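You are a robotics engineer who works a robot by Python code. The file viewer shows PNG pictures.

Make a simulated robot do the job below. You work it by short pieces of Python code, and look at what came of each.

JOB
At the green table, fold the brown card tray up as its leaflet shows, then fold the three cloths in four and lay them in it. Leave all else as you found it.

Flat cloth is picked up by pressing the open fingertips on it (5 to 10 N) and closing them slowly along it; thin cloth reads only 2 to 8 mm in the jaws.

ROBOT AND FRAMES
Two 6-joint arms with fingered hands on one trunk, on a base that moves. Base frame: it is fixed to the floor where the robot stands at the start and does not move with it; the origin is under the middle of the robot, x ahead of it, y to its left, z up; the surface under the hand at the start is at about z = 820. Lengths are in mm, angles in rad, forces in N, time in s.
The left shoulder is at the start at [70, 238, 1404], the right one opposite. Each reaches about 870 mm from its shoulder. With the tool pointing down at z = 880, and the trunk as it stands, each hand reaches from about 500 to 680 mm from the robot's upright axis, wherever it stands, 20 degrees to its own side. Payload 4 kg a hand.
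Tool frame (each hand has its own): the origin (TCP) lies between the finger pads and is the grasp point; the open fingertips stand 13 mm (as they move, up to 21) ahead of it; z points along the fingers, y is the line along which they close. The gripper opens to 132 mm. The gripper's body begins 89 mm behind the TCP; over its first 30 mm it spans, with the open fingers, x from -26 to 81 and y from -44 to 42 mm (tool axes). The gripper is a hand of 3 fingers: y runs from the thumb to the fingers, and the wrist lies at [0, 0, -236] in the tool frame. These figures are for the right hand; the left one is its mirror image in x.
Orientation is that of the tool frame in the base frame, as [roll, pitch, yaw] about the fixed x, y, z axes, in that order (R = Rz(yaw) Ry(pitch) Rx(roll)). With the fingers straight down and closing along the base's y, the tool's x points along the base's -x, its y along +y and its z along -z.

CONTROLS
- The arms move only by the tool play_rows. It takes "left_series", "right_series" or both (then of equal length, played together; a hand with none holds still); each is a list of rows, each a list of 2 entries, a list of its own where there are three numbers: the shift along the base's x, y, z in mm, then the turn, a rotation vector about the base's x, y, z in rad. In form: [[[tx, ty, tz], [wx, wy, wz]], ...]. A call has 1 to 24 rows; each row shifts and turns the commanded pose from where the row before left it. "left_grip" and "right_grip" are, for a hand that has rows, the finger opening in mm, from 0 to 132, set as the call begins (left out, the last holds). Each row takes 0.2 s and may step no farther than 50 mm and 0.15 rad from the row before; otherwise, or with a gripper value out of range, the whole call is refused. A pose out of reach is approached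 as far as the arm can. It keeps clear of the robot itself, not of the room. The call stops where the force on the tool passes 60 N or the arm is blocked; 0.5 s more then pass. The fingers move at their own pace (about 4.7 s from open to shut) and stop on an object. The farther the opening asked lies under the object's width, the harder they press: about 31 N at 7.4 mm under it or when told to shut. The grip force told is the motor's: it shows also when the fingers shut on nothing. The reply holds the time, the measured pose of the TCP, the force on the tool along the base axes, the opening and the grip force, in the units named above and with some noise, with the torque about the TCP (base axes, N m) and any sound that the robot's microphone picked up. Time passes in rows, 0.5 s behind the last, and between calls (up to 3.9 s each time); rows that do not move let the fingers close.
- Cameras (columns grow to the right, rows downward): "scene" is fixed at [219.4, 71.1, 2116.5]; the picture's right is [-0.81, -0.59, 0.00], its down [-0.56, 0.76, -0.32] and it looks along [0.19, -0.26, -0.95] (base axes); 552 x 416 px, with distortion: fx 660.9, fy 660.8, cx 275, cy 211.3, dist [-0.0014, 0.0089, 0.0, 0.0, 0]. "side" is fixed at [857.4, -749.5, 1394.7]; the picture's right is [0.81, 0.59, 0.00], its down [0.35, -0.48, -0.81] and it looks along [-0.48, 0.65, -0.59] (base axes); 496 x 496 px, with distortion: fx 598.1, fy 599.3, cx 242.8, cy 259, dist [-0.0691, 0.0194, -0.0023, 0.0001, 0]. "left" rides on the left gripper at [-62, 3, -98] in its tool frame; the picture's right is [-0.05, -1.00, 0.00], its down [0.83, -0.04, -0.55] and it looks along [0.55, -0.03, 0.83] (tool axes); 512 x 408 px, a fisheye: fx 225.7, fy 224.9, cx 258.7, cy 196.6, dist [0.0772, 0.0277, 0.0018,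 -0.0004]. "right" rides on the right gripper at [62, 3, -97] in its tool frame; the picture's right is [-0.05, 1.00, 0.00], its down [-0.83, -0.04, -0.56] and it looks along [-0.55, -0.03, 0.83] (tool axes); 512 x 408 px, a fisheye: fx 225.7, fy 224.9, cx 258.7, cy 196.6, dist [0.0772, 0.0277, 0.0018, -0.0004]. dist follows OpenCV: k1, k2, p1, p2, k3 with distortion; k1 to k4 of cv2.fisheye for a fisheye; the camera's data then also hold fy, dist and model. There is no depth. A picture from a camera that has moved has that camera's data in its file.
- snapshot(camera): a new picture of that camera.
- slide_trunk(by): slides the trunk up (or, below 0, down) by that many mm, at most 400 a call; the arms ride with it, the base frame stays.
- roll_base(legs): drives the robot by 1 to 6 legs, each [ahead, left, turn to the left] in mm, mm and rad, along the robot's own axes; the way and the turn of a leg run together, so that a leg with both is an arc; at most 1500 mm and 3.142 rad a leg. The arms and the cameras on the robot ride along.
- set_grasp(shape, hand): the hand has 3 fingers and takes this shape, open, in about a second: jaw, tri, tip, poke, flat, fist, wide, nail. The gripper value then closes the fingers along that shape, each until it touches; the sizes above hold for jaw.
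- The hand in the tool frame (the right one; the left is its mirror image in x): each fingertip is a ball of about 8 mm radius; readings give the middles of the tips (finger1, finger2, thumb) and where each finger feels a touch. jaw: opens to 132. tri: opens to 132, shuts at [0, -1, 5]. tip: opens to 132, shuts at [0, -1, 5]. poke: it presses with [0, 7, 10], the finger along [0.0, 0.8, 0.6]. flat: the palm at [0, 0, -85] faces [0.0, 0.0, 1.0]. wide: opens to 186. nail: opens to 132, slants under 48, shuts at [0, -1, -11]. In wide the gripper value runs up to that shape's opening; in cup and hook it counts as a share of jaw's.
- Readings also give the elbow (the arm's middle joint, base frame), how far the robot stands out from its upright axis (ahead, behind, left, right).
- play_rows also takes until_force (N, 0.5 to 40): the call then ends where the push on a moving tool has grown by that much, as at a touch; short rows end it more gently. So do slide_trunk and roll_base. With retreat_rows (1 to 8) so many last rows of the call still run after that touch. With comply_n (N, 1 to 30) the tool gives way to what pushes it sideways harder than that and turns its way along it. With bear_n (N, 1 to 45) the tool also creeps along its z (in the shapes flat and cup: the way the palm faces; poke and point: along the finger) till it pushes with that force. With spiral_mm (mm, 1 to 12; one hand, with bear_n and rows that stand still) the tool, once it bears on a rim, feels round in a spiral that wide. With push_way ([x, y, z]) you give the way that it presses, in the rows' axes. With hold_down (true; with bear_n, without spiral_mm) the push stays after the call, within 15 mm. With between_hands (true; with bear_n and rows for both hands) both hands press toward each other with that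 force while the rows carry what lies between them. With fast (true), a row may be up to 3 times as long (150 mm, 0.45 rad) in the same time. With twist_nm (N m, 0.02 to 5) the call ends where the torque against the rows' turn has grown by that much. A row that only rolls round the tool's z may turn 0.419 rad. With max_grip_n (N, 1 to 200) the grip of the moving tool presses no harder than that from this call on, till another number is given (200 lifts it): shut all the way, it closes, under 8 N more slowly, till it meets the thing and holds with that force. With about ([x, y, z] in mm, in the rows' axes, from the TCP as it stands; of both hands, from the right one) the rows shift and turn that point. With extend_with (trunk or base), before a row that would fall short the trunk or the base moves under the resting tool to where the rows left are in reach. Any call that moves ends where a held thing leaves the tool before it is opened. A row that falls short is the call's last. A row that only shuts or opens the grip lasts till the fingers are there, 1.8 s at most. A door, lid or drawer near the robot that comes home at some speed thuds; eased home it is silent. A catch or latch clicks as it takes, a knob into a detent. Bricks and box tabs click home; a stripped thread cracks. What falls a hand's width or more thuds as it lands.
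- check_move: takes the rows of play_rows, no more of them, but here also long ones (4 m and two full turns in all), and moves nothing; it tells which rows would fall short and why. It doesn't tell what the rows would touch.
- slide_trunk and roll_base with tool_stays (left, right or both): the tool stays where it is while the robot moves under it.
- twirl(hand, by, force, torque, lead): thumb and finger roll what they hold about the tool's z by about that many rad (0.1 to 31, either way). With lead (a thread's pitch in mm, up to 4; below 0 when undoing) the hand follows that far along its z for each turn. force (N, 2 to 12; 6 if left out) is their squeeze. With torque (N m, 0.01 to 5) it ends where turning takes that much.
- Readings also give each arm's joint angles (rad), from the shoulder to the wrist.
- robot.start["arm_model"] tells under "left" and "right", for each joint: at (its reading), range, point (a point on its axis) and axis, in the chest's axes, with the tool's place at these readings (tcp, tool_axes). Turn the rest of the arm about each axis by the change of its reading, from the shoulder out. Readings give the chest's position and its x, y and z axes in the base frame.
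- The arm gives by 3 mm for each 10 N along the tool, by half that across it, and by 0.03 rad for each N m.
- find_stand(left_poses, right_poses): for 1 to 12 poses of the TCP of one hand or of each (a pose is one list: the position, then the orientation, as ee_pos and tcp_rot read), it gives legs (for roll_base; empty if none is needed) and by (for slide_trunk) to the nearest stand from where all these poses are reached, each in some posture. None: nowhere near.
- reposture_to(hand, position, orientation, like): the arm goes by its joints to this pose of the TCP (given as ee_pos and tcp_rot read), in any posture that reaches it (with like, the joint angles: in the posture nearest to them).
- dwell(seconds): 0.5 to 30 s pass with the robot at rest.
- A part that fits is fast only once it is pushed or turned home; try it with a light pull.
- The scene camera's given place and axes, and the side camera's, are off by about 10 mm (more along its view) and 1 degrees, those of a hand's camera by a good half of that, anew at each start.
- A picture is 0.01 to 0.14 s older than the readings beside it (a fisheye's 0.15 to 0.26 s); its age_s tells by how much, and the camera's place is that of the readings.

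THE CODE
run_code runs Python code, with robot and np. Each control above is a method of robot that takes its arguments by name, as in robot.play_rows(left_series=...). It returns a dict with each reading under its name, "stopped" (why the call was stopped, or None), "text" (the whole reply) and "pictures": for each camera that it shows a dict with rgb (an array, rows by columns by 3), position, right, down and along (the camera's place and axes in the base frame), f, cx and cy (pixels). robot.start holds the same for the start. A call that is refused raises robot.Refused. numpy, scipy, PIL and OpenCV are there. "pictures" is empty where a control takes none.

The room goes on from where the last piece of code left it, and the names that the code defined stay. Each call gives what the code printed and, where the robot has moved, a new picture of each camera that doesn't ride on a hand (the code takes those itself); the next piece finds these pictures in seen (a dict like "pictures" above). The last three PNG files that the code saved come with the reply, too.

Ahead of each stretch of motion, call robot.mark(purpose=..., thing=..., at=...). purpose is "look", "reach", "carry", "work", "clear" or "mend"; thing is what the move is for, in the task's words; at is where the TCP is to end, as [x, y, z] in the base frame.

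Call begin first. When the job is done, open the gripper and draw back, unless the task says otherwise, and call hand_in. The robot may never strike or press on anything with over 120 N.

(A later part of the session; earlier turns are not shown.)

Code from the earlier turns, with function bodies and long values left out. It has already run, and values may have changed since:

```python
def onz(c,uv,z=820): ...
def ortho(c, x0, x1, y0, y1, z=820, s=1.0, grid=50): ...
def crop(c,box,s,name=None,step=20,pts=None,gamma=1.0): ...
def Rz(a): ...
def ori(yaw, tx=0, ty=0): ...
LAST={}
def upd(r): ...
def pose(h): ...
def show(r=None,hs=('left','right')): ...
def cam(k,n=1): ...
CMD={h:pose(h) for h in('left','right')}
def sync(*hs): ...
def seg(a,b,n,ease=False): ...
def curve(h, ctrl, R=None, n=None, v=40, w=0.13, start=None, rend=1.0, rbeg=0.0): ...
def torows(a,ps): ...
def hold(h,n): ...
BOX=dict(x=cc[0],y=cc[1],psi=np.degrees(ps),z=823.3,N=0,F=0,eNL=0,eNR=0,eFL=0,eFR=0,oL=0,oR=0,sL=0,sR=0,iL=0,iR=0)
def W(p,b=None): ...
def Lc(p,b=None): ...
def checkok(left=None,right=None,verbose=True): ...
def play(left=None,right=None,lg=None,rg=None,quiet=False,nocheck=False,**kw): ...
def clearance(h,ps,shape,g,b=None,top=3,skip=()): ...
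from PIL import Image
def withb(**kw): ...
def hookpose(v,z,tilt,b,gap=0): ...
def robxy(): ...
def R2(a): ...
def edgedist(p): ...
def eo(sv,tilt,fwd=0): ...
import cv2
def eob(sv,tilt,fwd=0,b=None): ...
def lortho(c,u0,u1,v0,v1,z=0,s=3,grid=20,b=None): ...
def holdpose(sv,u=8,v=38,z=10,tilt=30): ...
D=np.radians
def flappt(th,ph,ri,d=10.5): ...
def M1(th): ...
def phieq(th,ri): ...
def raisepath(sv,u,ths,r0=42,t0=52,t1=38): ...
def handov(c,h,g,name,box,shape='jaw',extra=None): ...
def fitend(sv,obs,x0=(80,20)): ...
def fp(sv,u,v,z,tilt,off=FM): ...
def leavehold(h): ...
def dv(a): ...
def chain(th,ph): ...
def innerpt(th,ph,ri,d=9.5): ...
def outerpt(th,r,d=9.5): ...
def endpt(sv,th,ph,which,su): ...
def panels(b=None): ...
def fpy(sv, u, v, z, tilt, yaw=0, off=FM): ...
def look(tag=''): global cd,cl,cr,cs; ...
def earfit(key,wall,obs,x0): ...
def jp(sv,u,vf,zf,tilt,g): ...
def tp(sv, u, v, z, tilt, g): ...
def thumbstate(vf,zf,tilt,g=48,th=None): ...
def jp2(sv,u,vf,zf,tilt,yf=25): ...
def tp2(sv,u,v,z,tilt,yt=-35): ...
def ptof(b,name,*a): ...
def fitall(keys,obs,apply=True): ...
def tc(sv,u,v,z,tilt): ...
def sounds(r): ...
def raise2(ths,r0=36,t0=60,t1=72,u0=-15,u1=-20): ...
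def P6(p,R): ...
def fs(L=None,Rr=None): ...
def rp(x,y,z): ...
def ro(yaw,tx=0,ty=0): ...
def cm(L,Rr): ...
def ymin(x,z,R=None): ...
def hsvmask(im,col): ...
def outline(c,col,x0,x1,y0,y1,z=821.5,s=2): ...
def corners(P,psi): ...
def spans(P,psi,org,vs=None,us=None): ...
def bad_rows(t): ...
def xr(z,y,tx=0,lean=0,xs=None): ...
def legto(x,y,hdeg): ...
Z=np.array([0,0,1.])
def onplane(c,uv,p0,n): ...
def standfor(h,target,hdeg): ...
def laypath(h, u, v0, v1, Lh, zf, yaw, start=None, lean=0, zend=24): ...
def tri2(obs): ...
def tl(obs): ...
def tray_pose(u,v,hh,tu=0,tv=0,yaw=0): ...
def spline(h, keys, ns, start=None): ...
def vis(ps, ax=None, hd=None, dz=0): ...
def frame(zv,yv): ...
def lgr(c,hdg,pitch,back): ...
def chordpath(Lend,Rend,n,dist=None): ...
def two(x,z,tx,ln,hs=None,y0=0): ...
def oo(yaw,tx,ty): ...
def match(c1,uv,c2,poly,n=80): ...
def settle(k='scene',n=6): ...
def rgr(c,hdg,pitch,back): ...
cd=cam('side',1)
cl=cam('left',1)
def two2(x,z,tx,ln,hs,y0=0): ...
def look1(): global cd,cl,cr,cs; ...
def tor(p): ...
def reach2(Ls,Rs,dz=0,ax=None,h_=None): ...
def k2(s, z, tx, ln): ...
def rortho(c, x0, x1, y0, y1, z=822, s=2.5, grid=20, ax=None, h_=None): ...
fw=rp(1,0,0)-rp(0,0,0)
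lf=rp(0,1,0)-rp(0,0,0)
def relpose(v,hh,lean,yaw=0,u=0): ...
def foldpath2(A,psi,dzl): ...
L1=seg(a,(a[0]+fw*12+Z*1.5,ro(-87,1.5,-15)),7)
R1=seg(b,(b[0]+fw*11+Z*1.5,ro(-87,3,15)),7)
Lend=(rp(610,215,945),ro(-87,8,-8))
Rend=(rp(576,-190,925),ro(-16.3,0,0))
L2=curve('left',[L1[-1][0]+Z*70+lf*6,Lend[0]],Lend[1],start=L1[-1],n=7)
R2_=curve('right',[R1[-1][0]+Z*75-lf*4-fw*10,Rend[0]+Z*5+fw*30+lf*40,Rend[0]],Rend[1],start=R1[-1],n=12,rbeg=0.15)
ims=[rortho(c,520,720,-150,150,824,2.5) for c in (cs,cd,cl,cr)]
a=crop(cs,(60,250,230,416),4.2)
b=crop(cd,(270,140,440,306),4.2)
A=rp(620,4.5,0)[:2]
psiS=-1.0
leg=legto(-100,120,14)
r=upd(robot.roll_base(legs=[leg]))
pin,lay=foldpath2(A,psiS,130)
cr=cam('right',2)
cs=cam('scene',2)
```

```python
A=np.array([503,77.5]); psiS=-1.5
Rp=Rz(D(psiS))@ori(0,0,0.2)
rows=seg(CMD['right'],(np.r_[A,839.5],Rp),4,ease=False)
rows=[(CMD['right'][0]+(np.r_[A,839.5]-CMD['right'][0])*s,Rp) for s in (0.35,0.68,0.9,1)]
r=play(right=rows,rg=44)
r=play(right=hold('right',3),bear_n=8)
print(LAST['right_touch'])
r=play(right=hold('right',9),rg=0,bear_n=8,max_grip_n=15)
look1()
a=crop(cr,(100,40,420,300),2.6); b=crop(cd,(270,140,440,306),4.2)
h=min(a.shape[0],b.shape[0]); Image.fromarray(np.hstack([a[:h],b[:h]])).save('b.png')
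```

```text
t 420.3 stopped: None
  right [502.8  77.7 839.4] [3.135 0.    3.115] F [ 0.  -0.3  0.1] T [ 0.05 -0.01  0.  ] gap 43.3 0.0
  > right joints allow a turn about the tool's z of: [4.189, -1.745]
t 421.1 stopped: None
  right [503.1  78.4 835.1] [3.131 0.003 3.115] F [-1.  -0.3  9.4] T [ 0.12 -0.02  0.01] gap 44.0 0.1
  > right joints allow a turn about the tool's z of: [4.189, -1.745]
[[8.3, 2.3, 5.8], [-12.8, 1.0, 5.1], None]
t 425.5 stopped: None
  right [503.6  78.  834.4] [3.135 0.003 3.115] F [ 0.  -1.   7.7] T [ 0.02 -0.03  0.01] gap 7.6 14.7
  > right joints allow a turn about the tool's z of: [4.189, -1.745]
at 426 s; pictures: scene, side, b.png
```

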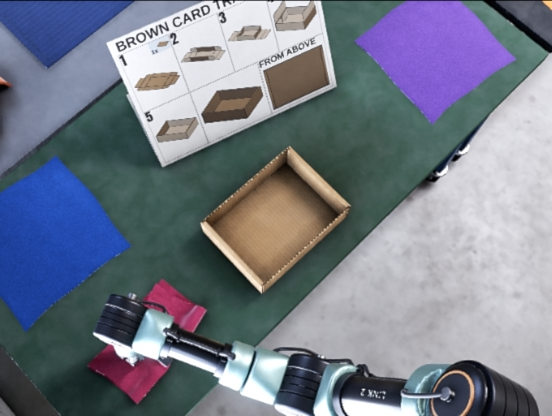

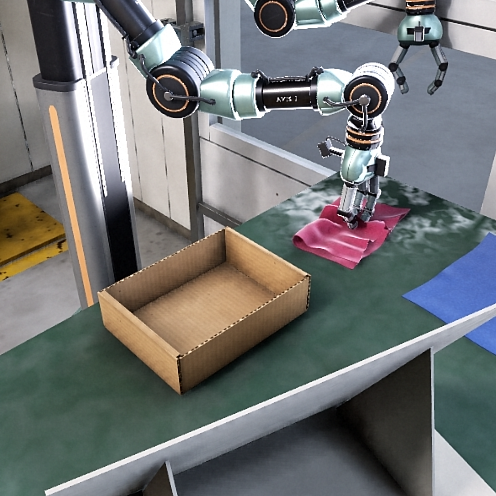

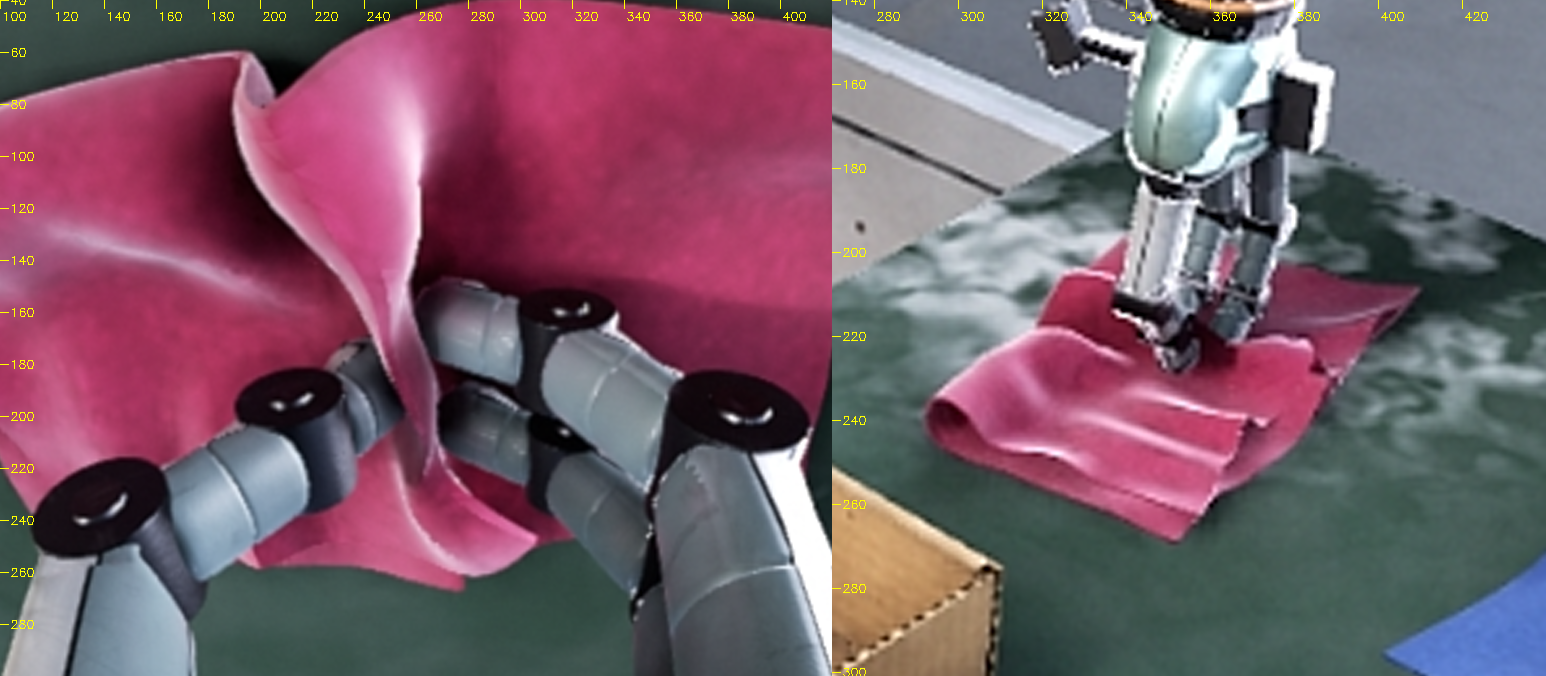

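```python
robot.mark(purpose='carry',thing='pink cloth',at=[float(v) for v in W([0,-20,36])])
r=upd(robot.slide_trunk(by=135)); sync(); show(r)
look1()
a=crop(cr,(100,20,420,300),2.4); b=crop(cd,(290,110,440,270),4.2)
h=min(a.shape[0],b.shape[0]); Image.fromarray(np.hstack([a[:h],b[:h]])).save('b.png')
Image.fromarray(cv2.resize(cl['rgb'],None,fx=2,fy=2)).save('a.png')
```

```text
t 427.7 stopped: None
  left [ 438.6  478.7 1078.2] [3.007 0.145 1.862] F [ 0.2 -0.4  0.2] T [0.05 0.05 0.  ] gap 39.8 0.0
  right [502.7  77.6 963.6] [ 3.136 -0.002  3.115] F [-0.1 -0.6  0. ] T [ 0.1  -0.02  0.  ] gap 6.9 15.1
at 428 s; pictures: scene, side, b.png, a.png
```

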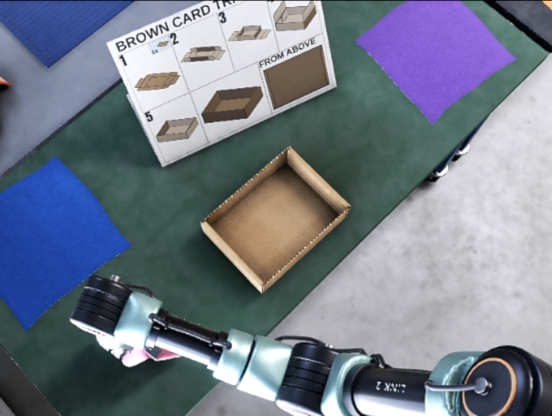

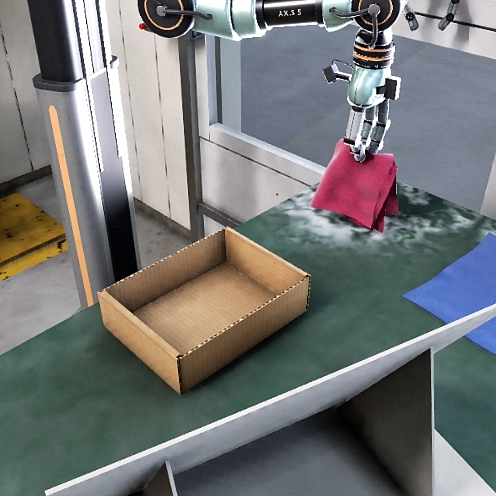

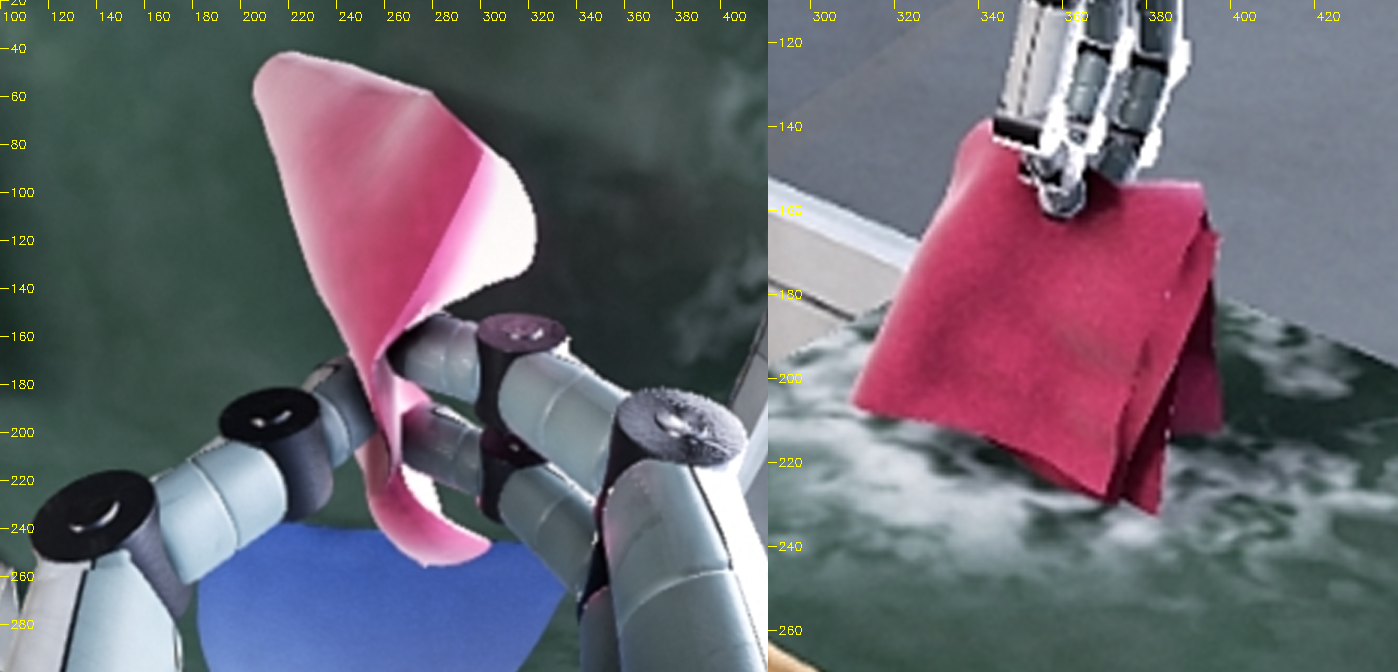

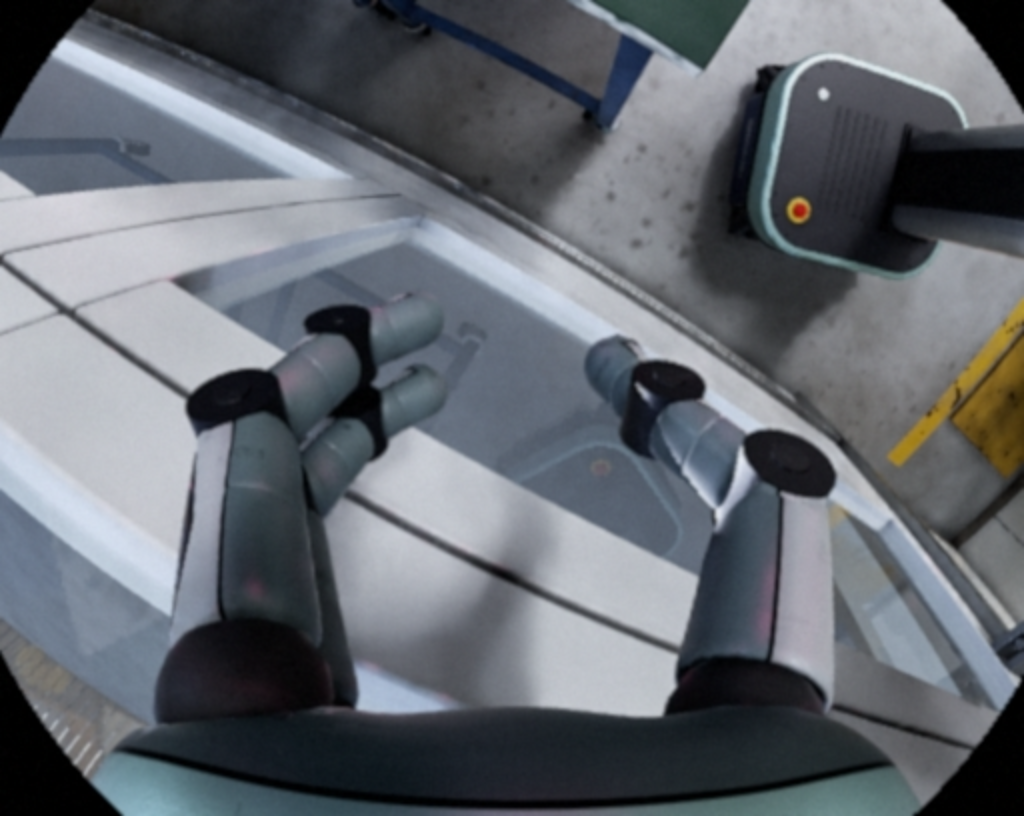

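```python
look1()
p=pose('right')[0]
for nm,uv in dict(Rnear=(310.5,206.5),Rfar_out=(370.5,229.5),Rfar_in=(383,232),Lfar=(398,212.5),top_far=(392.5,154),top_near=(340,139)).items():
    print(nm,[ (onz(cd,[uv],z)[0]-p).round(0).tolist() for z in ((835,842,850) if nm[0] in 'RL' else (940,950,960,970))])
a=crop(cs,(80,310,200,400),7,step=10); Image.fromarray(a).save('a.png')
```

```text
Rnear [[-86.0, -3.0, -129.0], [-81.0, -13.0, -122.0], [-74.0, -25.0, -114.0]]
Rfar_out [[37.0, -8.0, -129.0], [42.0, -18.0, -122.0], [46.0, -30.0, -114.0]]
Rfar_in [[59.0, -3.0, -129.0], [62.0, -13.0, -122.0], [67.0, -25.0, -114.0]]
Lfar [[53.0, 72.0, -129.0], [57.0, 60.0, -122.0], [61.0, 48.0, -114.0]]
top_far [[23.0, 78.0, -24.0], [31.0, 58.0, -14.0], [38.0, 39.0, -4.0], [46.0, 19.0, 6.0]]
top_near [[-80.0, 78.0, -24.0], [-70.0, 58.0, -14.0], [-60.0, 39.0, -4.0], [-51.0, 19.0, 6.0]]
at 429 s; pictures: a.png
```

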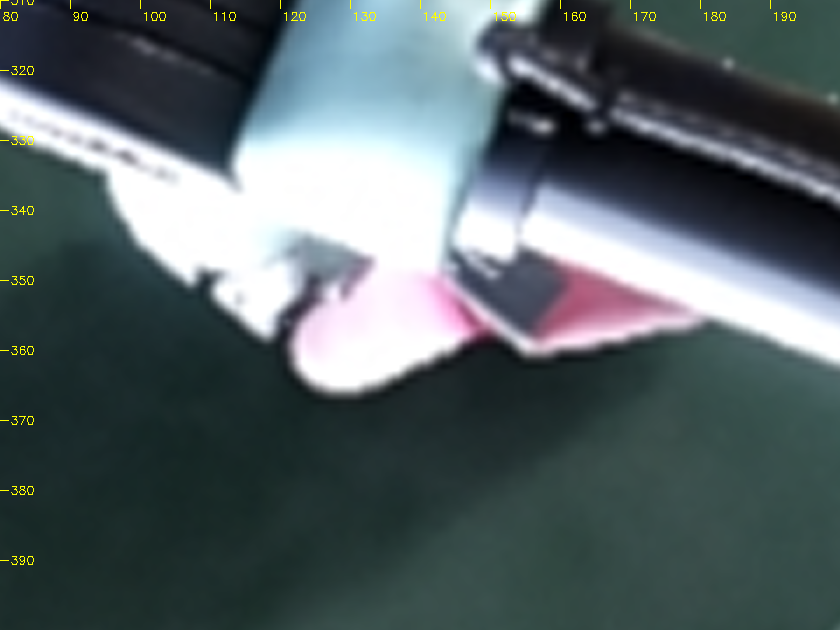

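```python
T1=relpose(25,205,35,0,u=7)
rows=curve('right',[CMD['right'][0]+Z*75+np.array([-5,-30,0]),T1[0]+np.array([25,150,25]),T1[0]],T1[1],n=12,rbeg=0.1)
print([np.round(Lc(p[0])).tolist() for p in rows])
r=play(right=rows)
look1()
a=crop(cs,(180,130,340,300),4.2,step=10); b=crop(cd,(130,150,320,352),3.54,step=10)
h=min(a.shape[0],b.shape[0]); Image.fromarray(np.hstack([a[:h],b[:h]])).save('b.png')
Image.fromarray(crop(cr,(60,0,460,340),2.6)).save('a.png')
```

```text
[[-2.0, 323.0, 164.0], [-1.0, 302.0, 183.0], [-0.0, 277.0, 196.0], [0.0, 250.0, 205.0], [1.0, 222.0, 211.0], [2.0, 194.0, 214.0], [3.0, 166.0, 216.0], [4.0, 138.0, 216.0], [5.0, 109.0, 215.0], [6.0, 81.0, 213.0], [6.0, 53.0, 209.0], [7.0, 25.0, 205.0]]
t 431.7 stopped: None
  right [ 454.2 -233.4 1029. ] [2.533 0.003 2.951] F [-0.4 -0.2 -0.1] T [ 0.01 -0.06 -0.03] gap 6.7 14.7
  > right joints allow a turn about the tool's z of: [4.363, -1.571]
at 432 s; pictures: scene, side, b.png, a.png
```

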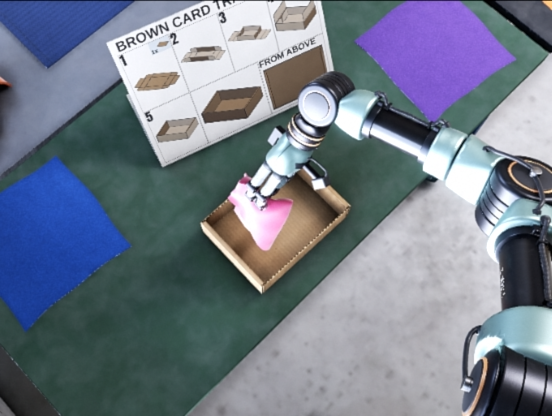

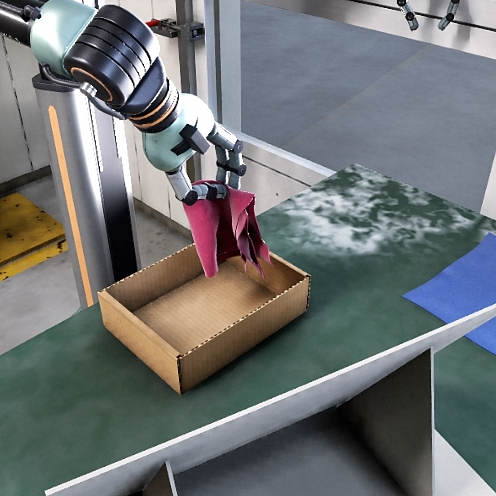

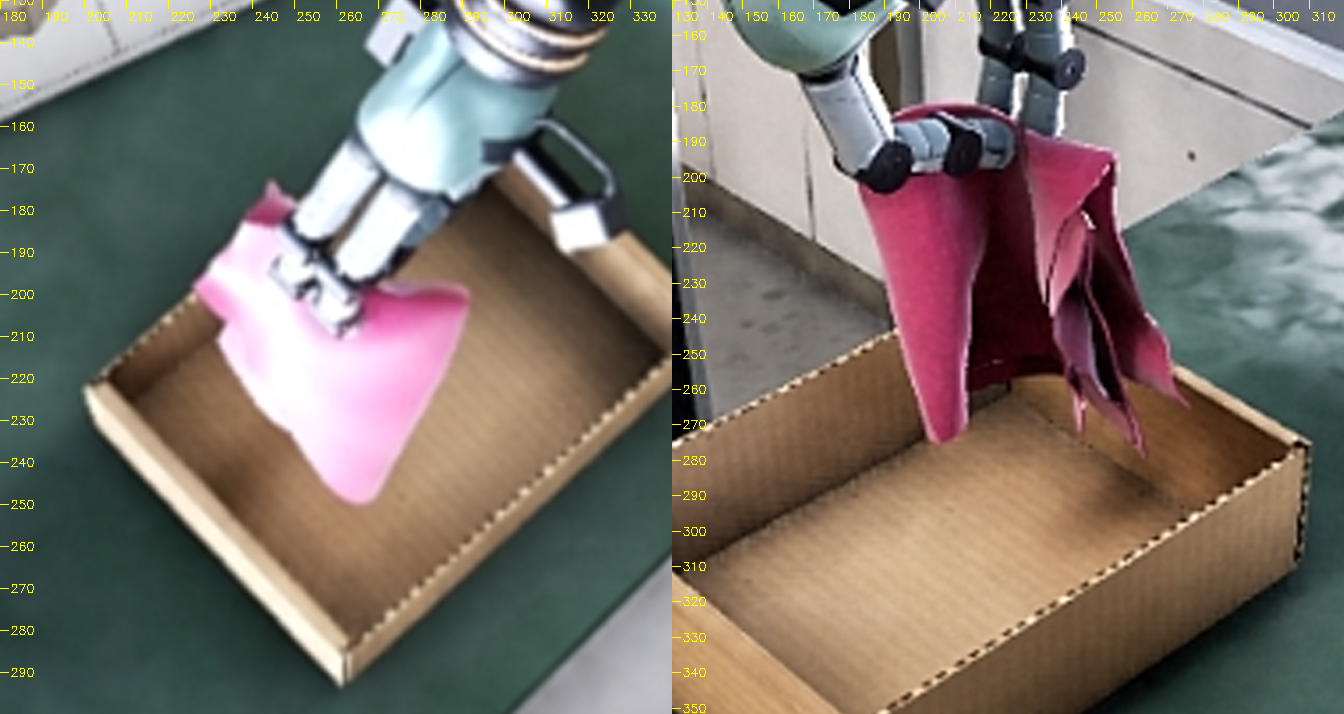

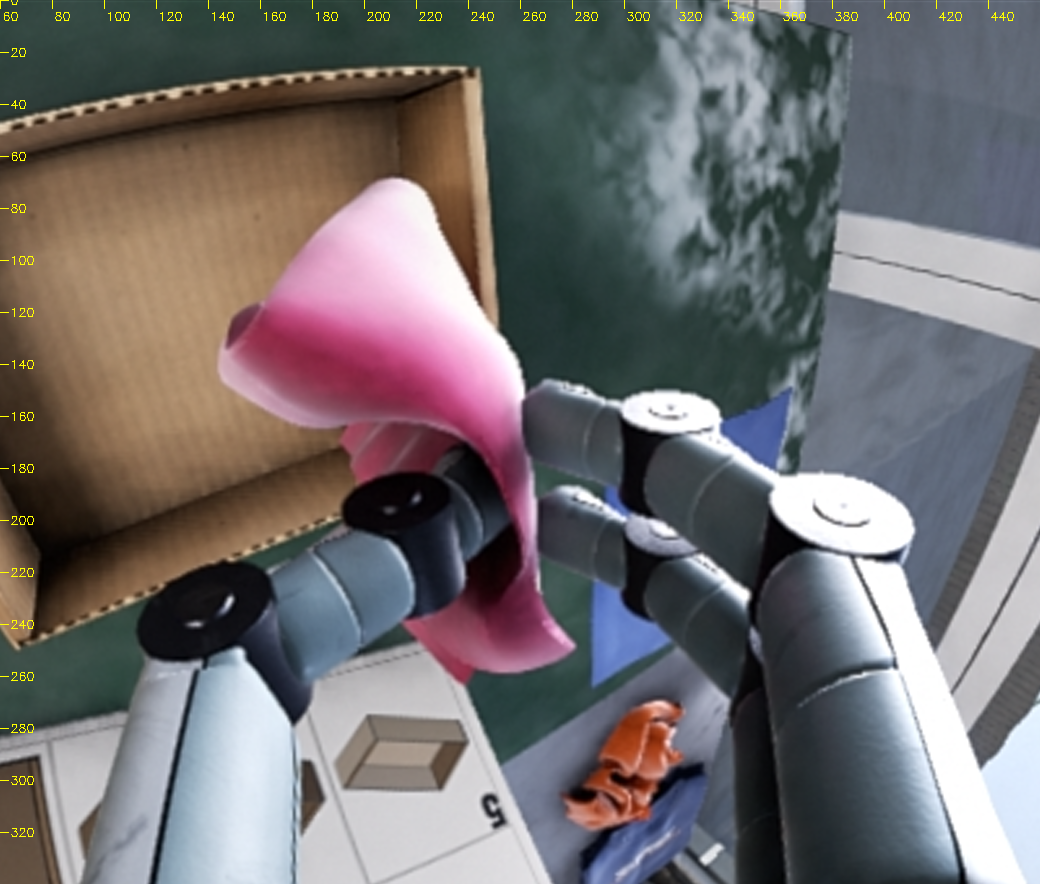

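```python
look1()
print(Lc(pose('right')[0]))
print('P1',tl([(cs,(291,200)),(cr,(145,138))]),tl([(cs,(291,200)),(cr,(145,138)),(cd,(183,198))]))
print('P2',tl([(cs,(264,249)),(cr,(212,69))]))
print('P3',tl([(cr,(155,122)),(cd,(208,274))]), tl([(cs,(290,201)),(cd,(208,274))]))
print('far top',tl([(cs,(226,197)),(cd,(253,194)),(cr,(281,249))]))
print('far tip',tl([(cs,(245,173)),(cd,(261,278)),(cr,(240,262))]))
a=crop(cs,(215,160,305,260),8,step=10); b=crop(cd,(175,175,285,285),7.27,step=10)
h=min(a.shape[0],b.shape[0]); Image.fromarray(np.hstack([a[:h],b[:h]])).save('b.png')
Image.fromarray(crop(cr,(120,50,320,280),4.5,gamma=1.6)).save('a.png')
```

```text
[  7.955  23.497 205.7  ]
P1 (array([-23., -17., 178.]), [[-0.0, -0.0], [-0.0, -0.2]]) (array([-25., -16., 190.]), [[0.4, -0.6], [7.1, -0.8], [-1.4, 0.8]])
P2 (array([-41.,  63.,  85.]), [[1.5, 1.0], [1.6, 3.4]])
P3 (array([-5.,  5., 68.]), [[0.7, 0.2], [-0.4, 0.1]]) (array([  7., -25.,  92.]), [[-8.4, 0.4], [-12.1, -0.1]])
far top (array([ 55.,  50., 203.]), [[7.6, -7.5], [8.7, 0.9], [10.1, -18.1]])
far tip (array([100.,   8., 145.]), [[-9.2, -3.7], [1.4, -16.4], [-28.9, -10.0]])
at 434 s; pictures: b.png, a.png
```

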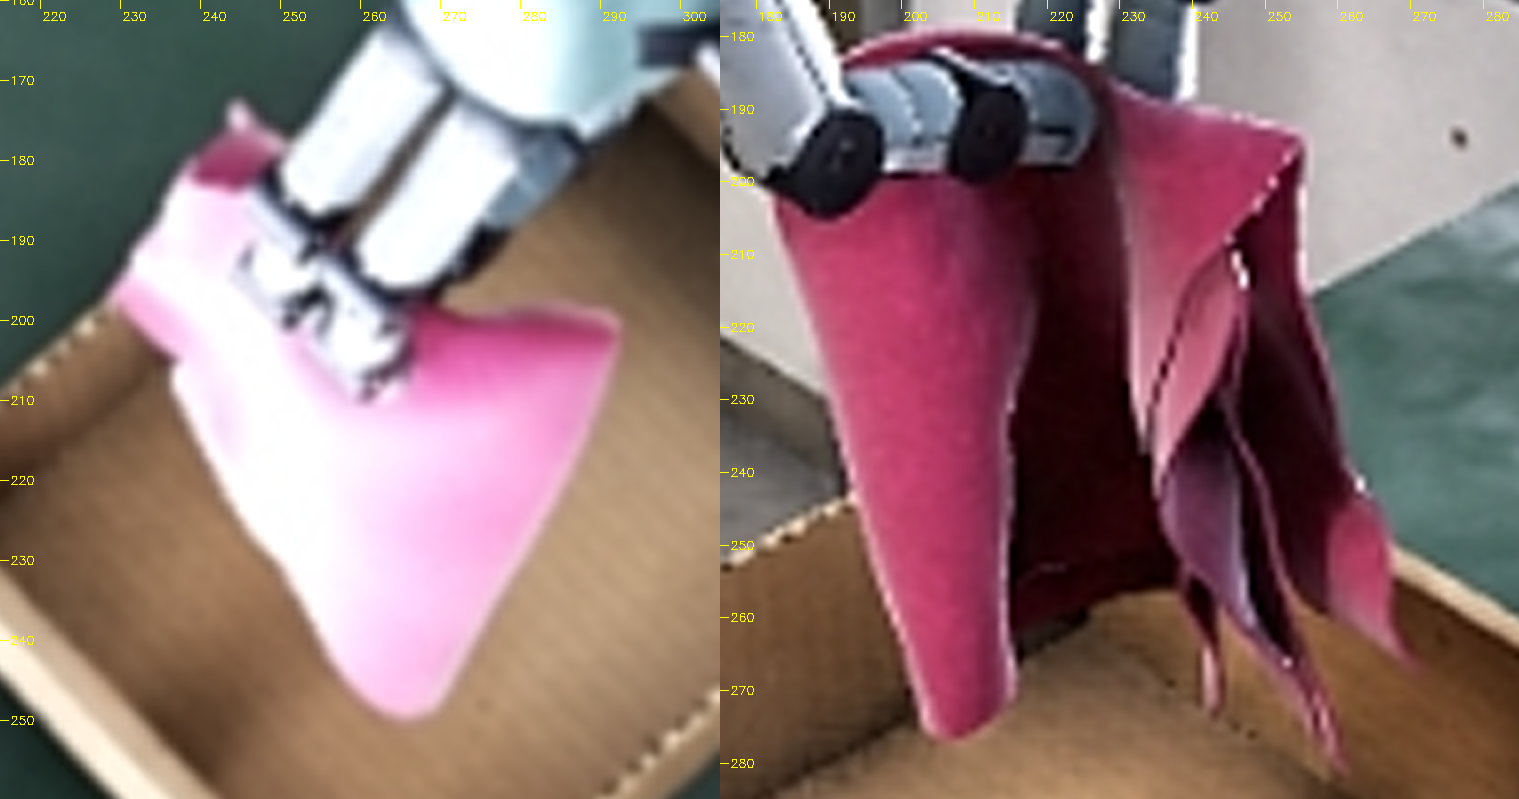

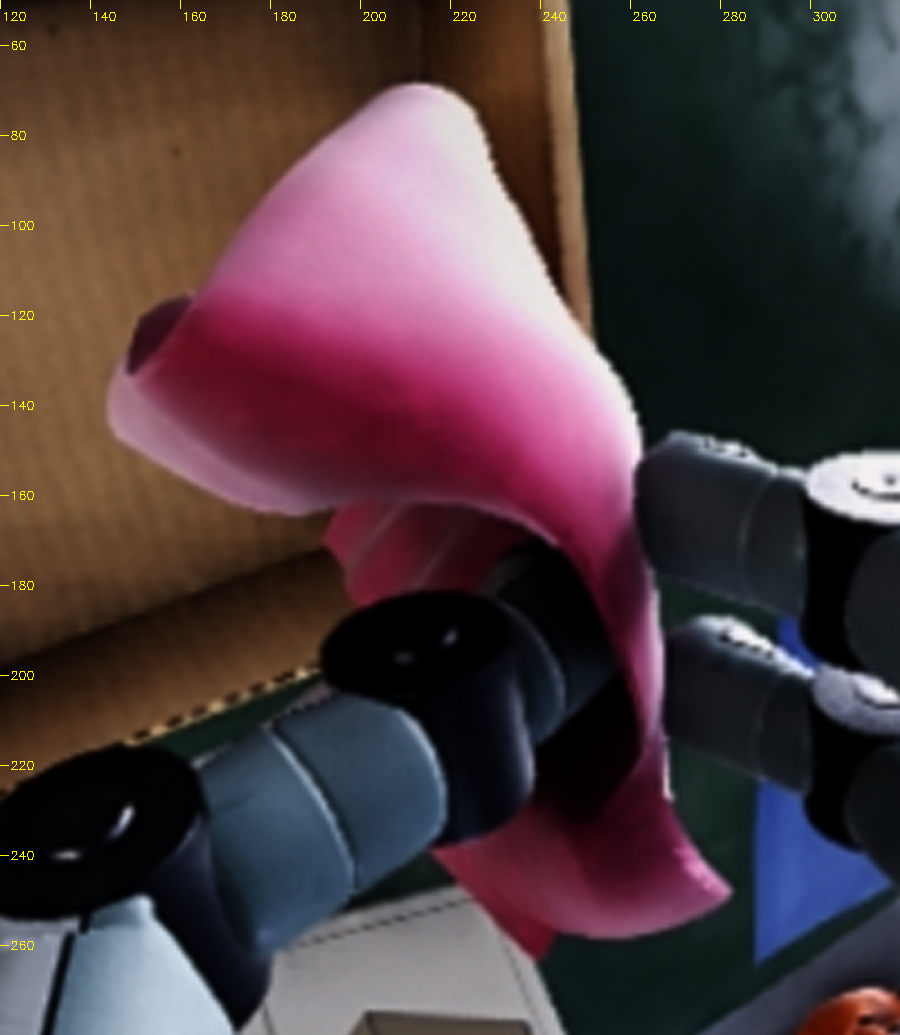

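```python
T1=relpose(165,198,-10,0,u=7)
robot.mark(purpose='mend',thing='pink cloth',at=[float(v) for v in T1[0]])
rows=curve('right',[relpose(100,212,0,0,7)[0],T1[0]],T1[1],n=8)
r=play(right=rows)
look1()
a=crop(cs,(120,170,280,340),4.2,step=10); b=crop(cd,(200,110,390,312),3.54,step=10)
h=min(a.shape[0],b.shape[0]); Image.fromarray(np.hstack([a[:h],b[:h]])).save('b.png')
Image.fromarray(crop(cr,(60,0,460,340),2.6)).save('a.png')
```

```text
t 435.8 stopped: None
  right [ 479.6  -93.8 1023.3] [-2.964  0.     2.955] F [-0.1 -0.6  0.1] T [ 0.11 -0.02  0.  ] gap 6.7 14.7
  > right joints allow a turn about the tool's z of: [4.189, -1.745]
at 436 s; pictures: scene, side, b.png, a.png
```

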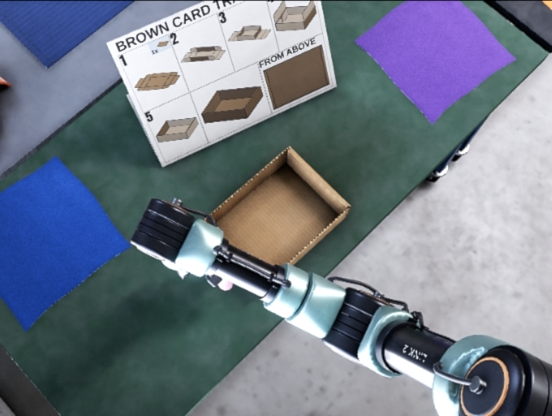

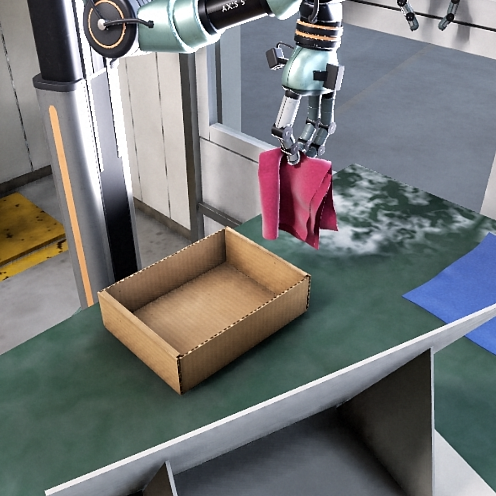

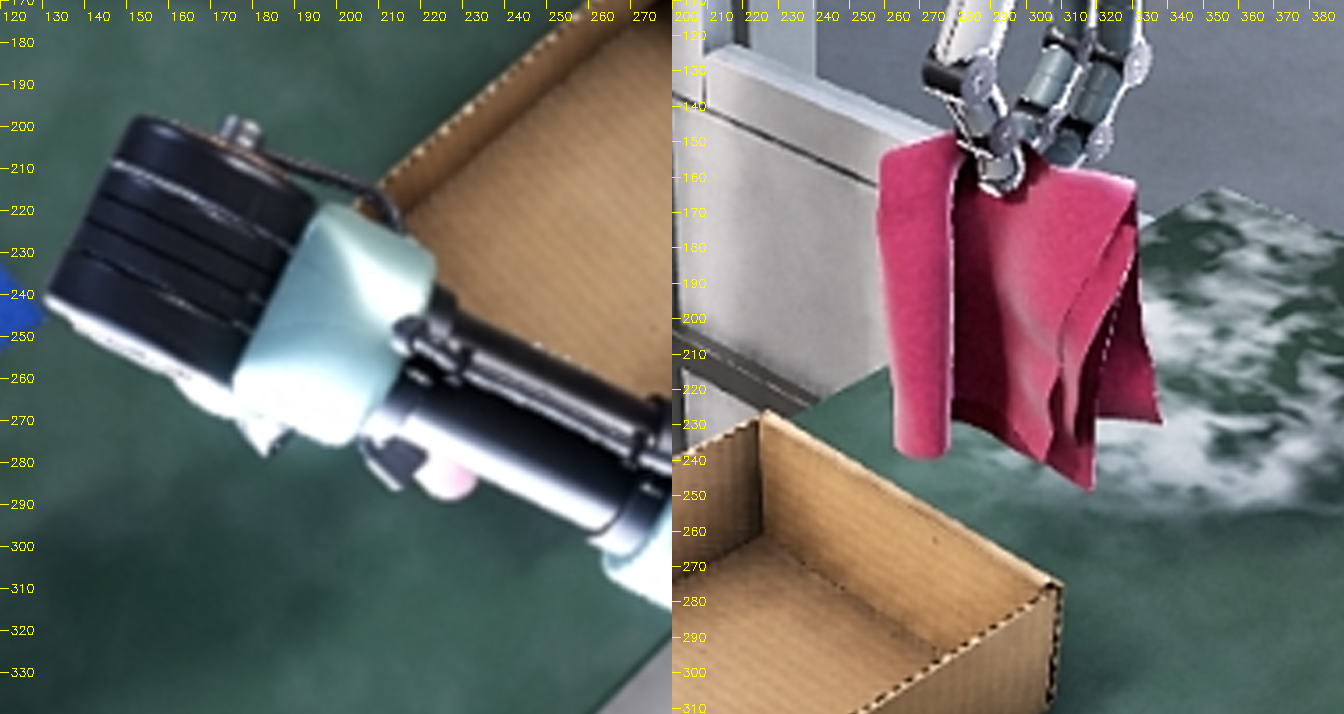

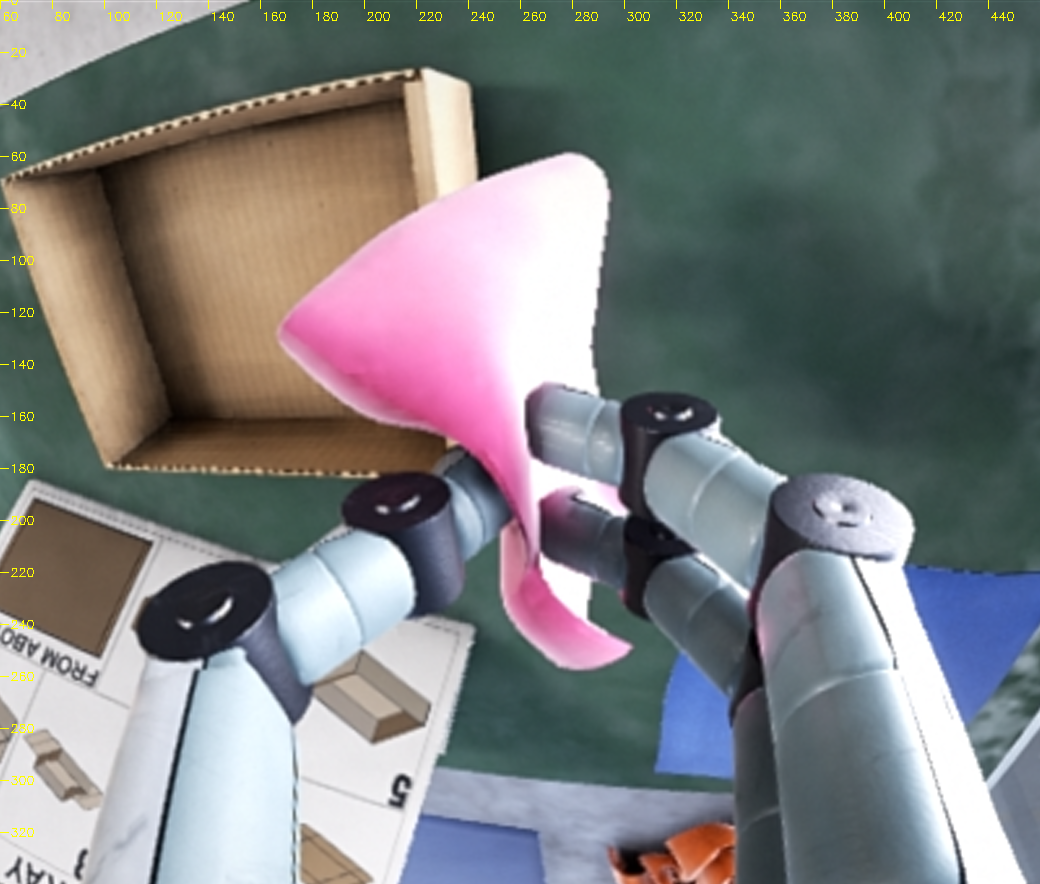

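```python
T1=relpose(170,198,-32,0,u=7)
rows=seg(CMD['right'],T1,3)
r=play(right=rows)
look1()
a=crop(cs,(120,170,280,340),4.2,step=10); b=crop(cd,(200,110,390,312),3.54,step=10)
h=min(a.shape[0],b.shape[0]); Image.fromarray(np.hstack([a[:h],b[:h]])).save('b.png')
Image.fromarray(crop(cr,(60,0,460,340),2.6)).save('a.png')
```

```text
right hand would fall short: row 1 (row 1: joint 5 at its end (1 is at the shoulder); short by 2.0 mm and 0.07 rad; another posture of the arm reaches the last pose; with extend_with the robot looks for a place from which the rows are in reach)
right fingertips at the last pose, as now bent (base frame): [[470.0, -82.0, 1015.0], [493.0, -86.0, 1014.0], [479.0, -96.0, 1025.0]]
Traceback (most recent call last):
  File "code262", line 4, in <module>
    r=play(right=rows)
  File "code22", line 16, in play
    if not nocheck and not checkok(left,right): raise RuntimeError('out of reach, nothing moved')
                                                ^^^^^^^^^^^^^^^^^^^^^^^^^^^^^^^^^^^^^^^^^^^^^^^^^
RuntimeError: out of reach, nothing moved
at 437 s; pictures: scene, side
```

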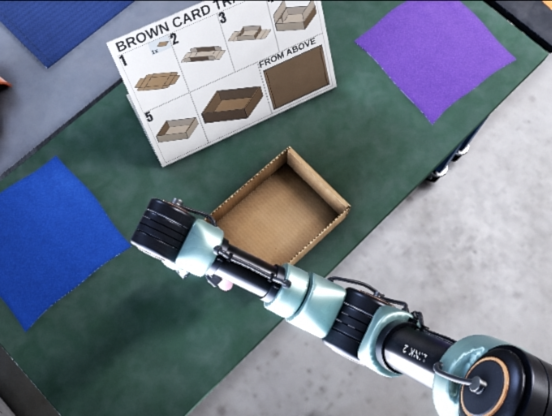

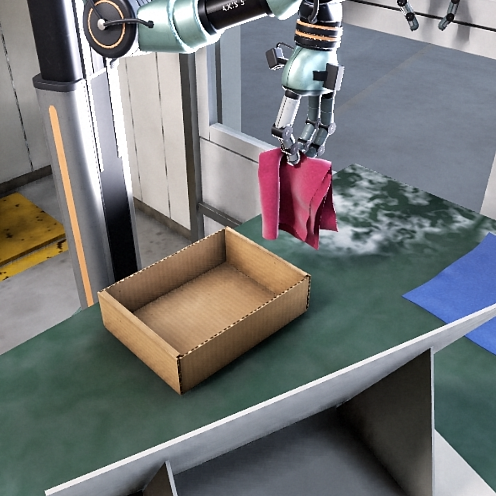

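```python
look1()
print(Lc(pose('right')[0]))
print('ridge end',tl([(cd,(259,155)),(cr,(168,127))]))
print('L near bottom',tl([(cs,(226,284)),(cr,(284,62))]))
for z in (66,72,78): print('R near bottom',z,Lc(onz(cd,[(270,238)],823.3+z)[0]).round(0),'R far',Lc(onz(cd,[(305,240)],823.3+z)[0]).round(0),Lc(onz(cd,[(318,248)],823.3+z)[0]).round(0),'L far',Lc(onz(cd,[(338,229)],823.3+z)[0]).round(0))
for (u,v,h) in [(7,170,198),(7,190,145),(7,230,145),(40,190,145),(-30,190,145)]:
  for tx in (0,15):
    ps=[(W([u,v,h]),Rz(D(BOX['psi']))@ori(0,tx,-l)) for l in (10,15,20,25,30,35)]
    print(u,v,h,tx,reach2(None,ps)['right'],reach2(None,ps,48)['right'])
print(LAST['right_joint angles'],LAST['trunk travel left (down, up)'])
```

```text
[  6.862 165.385 200.   ]
ridge end (array([-26., 125., 203.]), [[0.2, 0.1], [-0.5, -0.4]])
L near bottom (array([-49., 170., 137.]), [[-1.6, 1.2], [-5.5, -0.5]])
R near bottom 66 [-10. 135.  66.] R far [ 30. 170.  66.] [ 58. 168.  66.] L far [ 46. 230.  66.]
R near bottom 72 [ -4. 128.  72.] R far [ 36. 163.  72.] [ 63. 161.  72.] L far [ 51. 222.  72.]
R near bottom 78 [  2. 122.  78.] R far [ 42. 156.  78.] [ 69. 154.  78.] L far [ 56. 215.  78.]
7 170 198 0 ([], '') ([], '')
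7 170 198 15 ([], '') ([], '')
7 190 145 0 ([], '') ([], '')
7 190 145 15 ([], '') ([], '')
7 230 145 0 ([], '') ([], '')
7 230 145 15 ([], '') ([], '')
40 190 145 0 ([], '') ([], '')
40 190 145 15 ([], '') ([], '')
-30 190 145 0 ([], '') ([], '')
-30 190 145 15 ([], '') ([], '')
[0.401, 0.211, 0.0, 1.545, 0.03, -2.014, -1.211] [-891.0, 49.0]
at 437 s; pictures: scene, side
```

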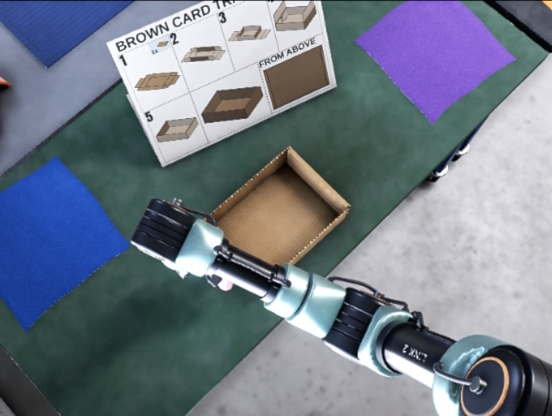

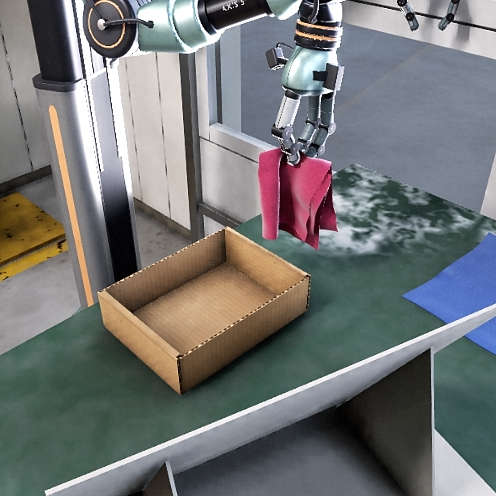

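```python
for (v,h,ln,n) in [(170,198,-32,5),(200,160,-32,5),(200,160,-32,4),(200,150,-35,5)]:
    T1=relpose(v,h,ln,0,u=7)
    rows=seg(CMD['right'],T1,n)
    print((v,h,ln,n),robot.check_move(right_series=torows(CMD['right'],rows))['text'][:400],'\n')
```

```text
(170, 198, -32, 5) right hand would fall short: row 2 (row 2: joint 5 at its end (1 is at the shoulder); short by 2.0 mm and 0.07 rad; another posture of the arm reaches the last pose; with extend_with the robot looks for a place from which the rows are in reach)
right fingertips at the last pose, as now bent (base frame): [[470.0, -82.0, 1015.0], [493.0, -86.0, 1014.0], [479.0, -96.0, 1025.0]] 

(200, 160, -32, 5) every row is in reach
right fingertips at the last pose, as now bent (base frame): [[475.0, -53.0, 977.0], [499.0, -56.0, 976.0], [485.0, -66.0, 987.0]] 

(200, 160, -32, 4) every row is in reach
right fingertips at the last pose, as now bent (base frame): [[475.0, -53.0, 977.0], [499.0, -56.0, 976.0], [485.0, -67.0, 987.0]] 

(200, 150, -35, 5) every row is in reach
right fingertips at the last pose, as now bent (base frame): [[475.0, -53.0, 967.0], [499.0, -57.0, 966.0], [485.0, -66.0, 977.0]]
at 437 s; pictures: scene, side
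```

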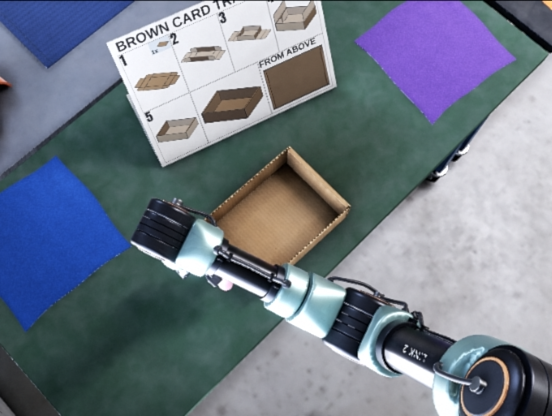

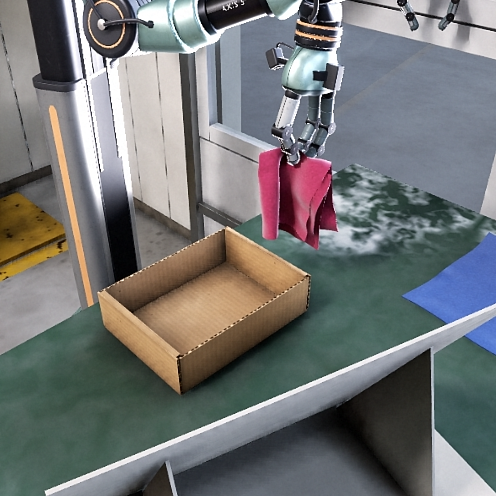

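```python
T1=relpose(200,160,-32,0,u=7)
rows=seg(CMD['right'],T1,5)
r=play(right=rows); print(LAST['right_joint angles'],LAST['chest position'])
look1()
a=crop(cs,(120,170,280,340),4.2,step=10); b=crop(cd,(220,110,410,312),3.54,step=10)
h=min(a.shape[0],b.shape[0]); Image.fromarray(np.hstack([a[:h],b[:h]])).save('b.png')
Image.fromarray(crop(cr,(60,0,460,340),2.6)).save('a.png')
```

```text
t 438.5 stopped: None
  right [486.2 -58.8 985.1] [-2.579  0.002  2.957] F [-0.1 -0.4  0. ] T [ 0.09 -0.02  0.01] gap 6.7 15.1
  > right joints allow a turn about the tool's z of: [4.189, -1.745]
[0.529, -0.068, 0.0, 1.143, -0.586, -1.895, -1.22] [-97.5, 121.7, 1445.3]
at 439 s; pictures: scene, side, b.png, a.png
```

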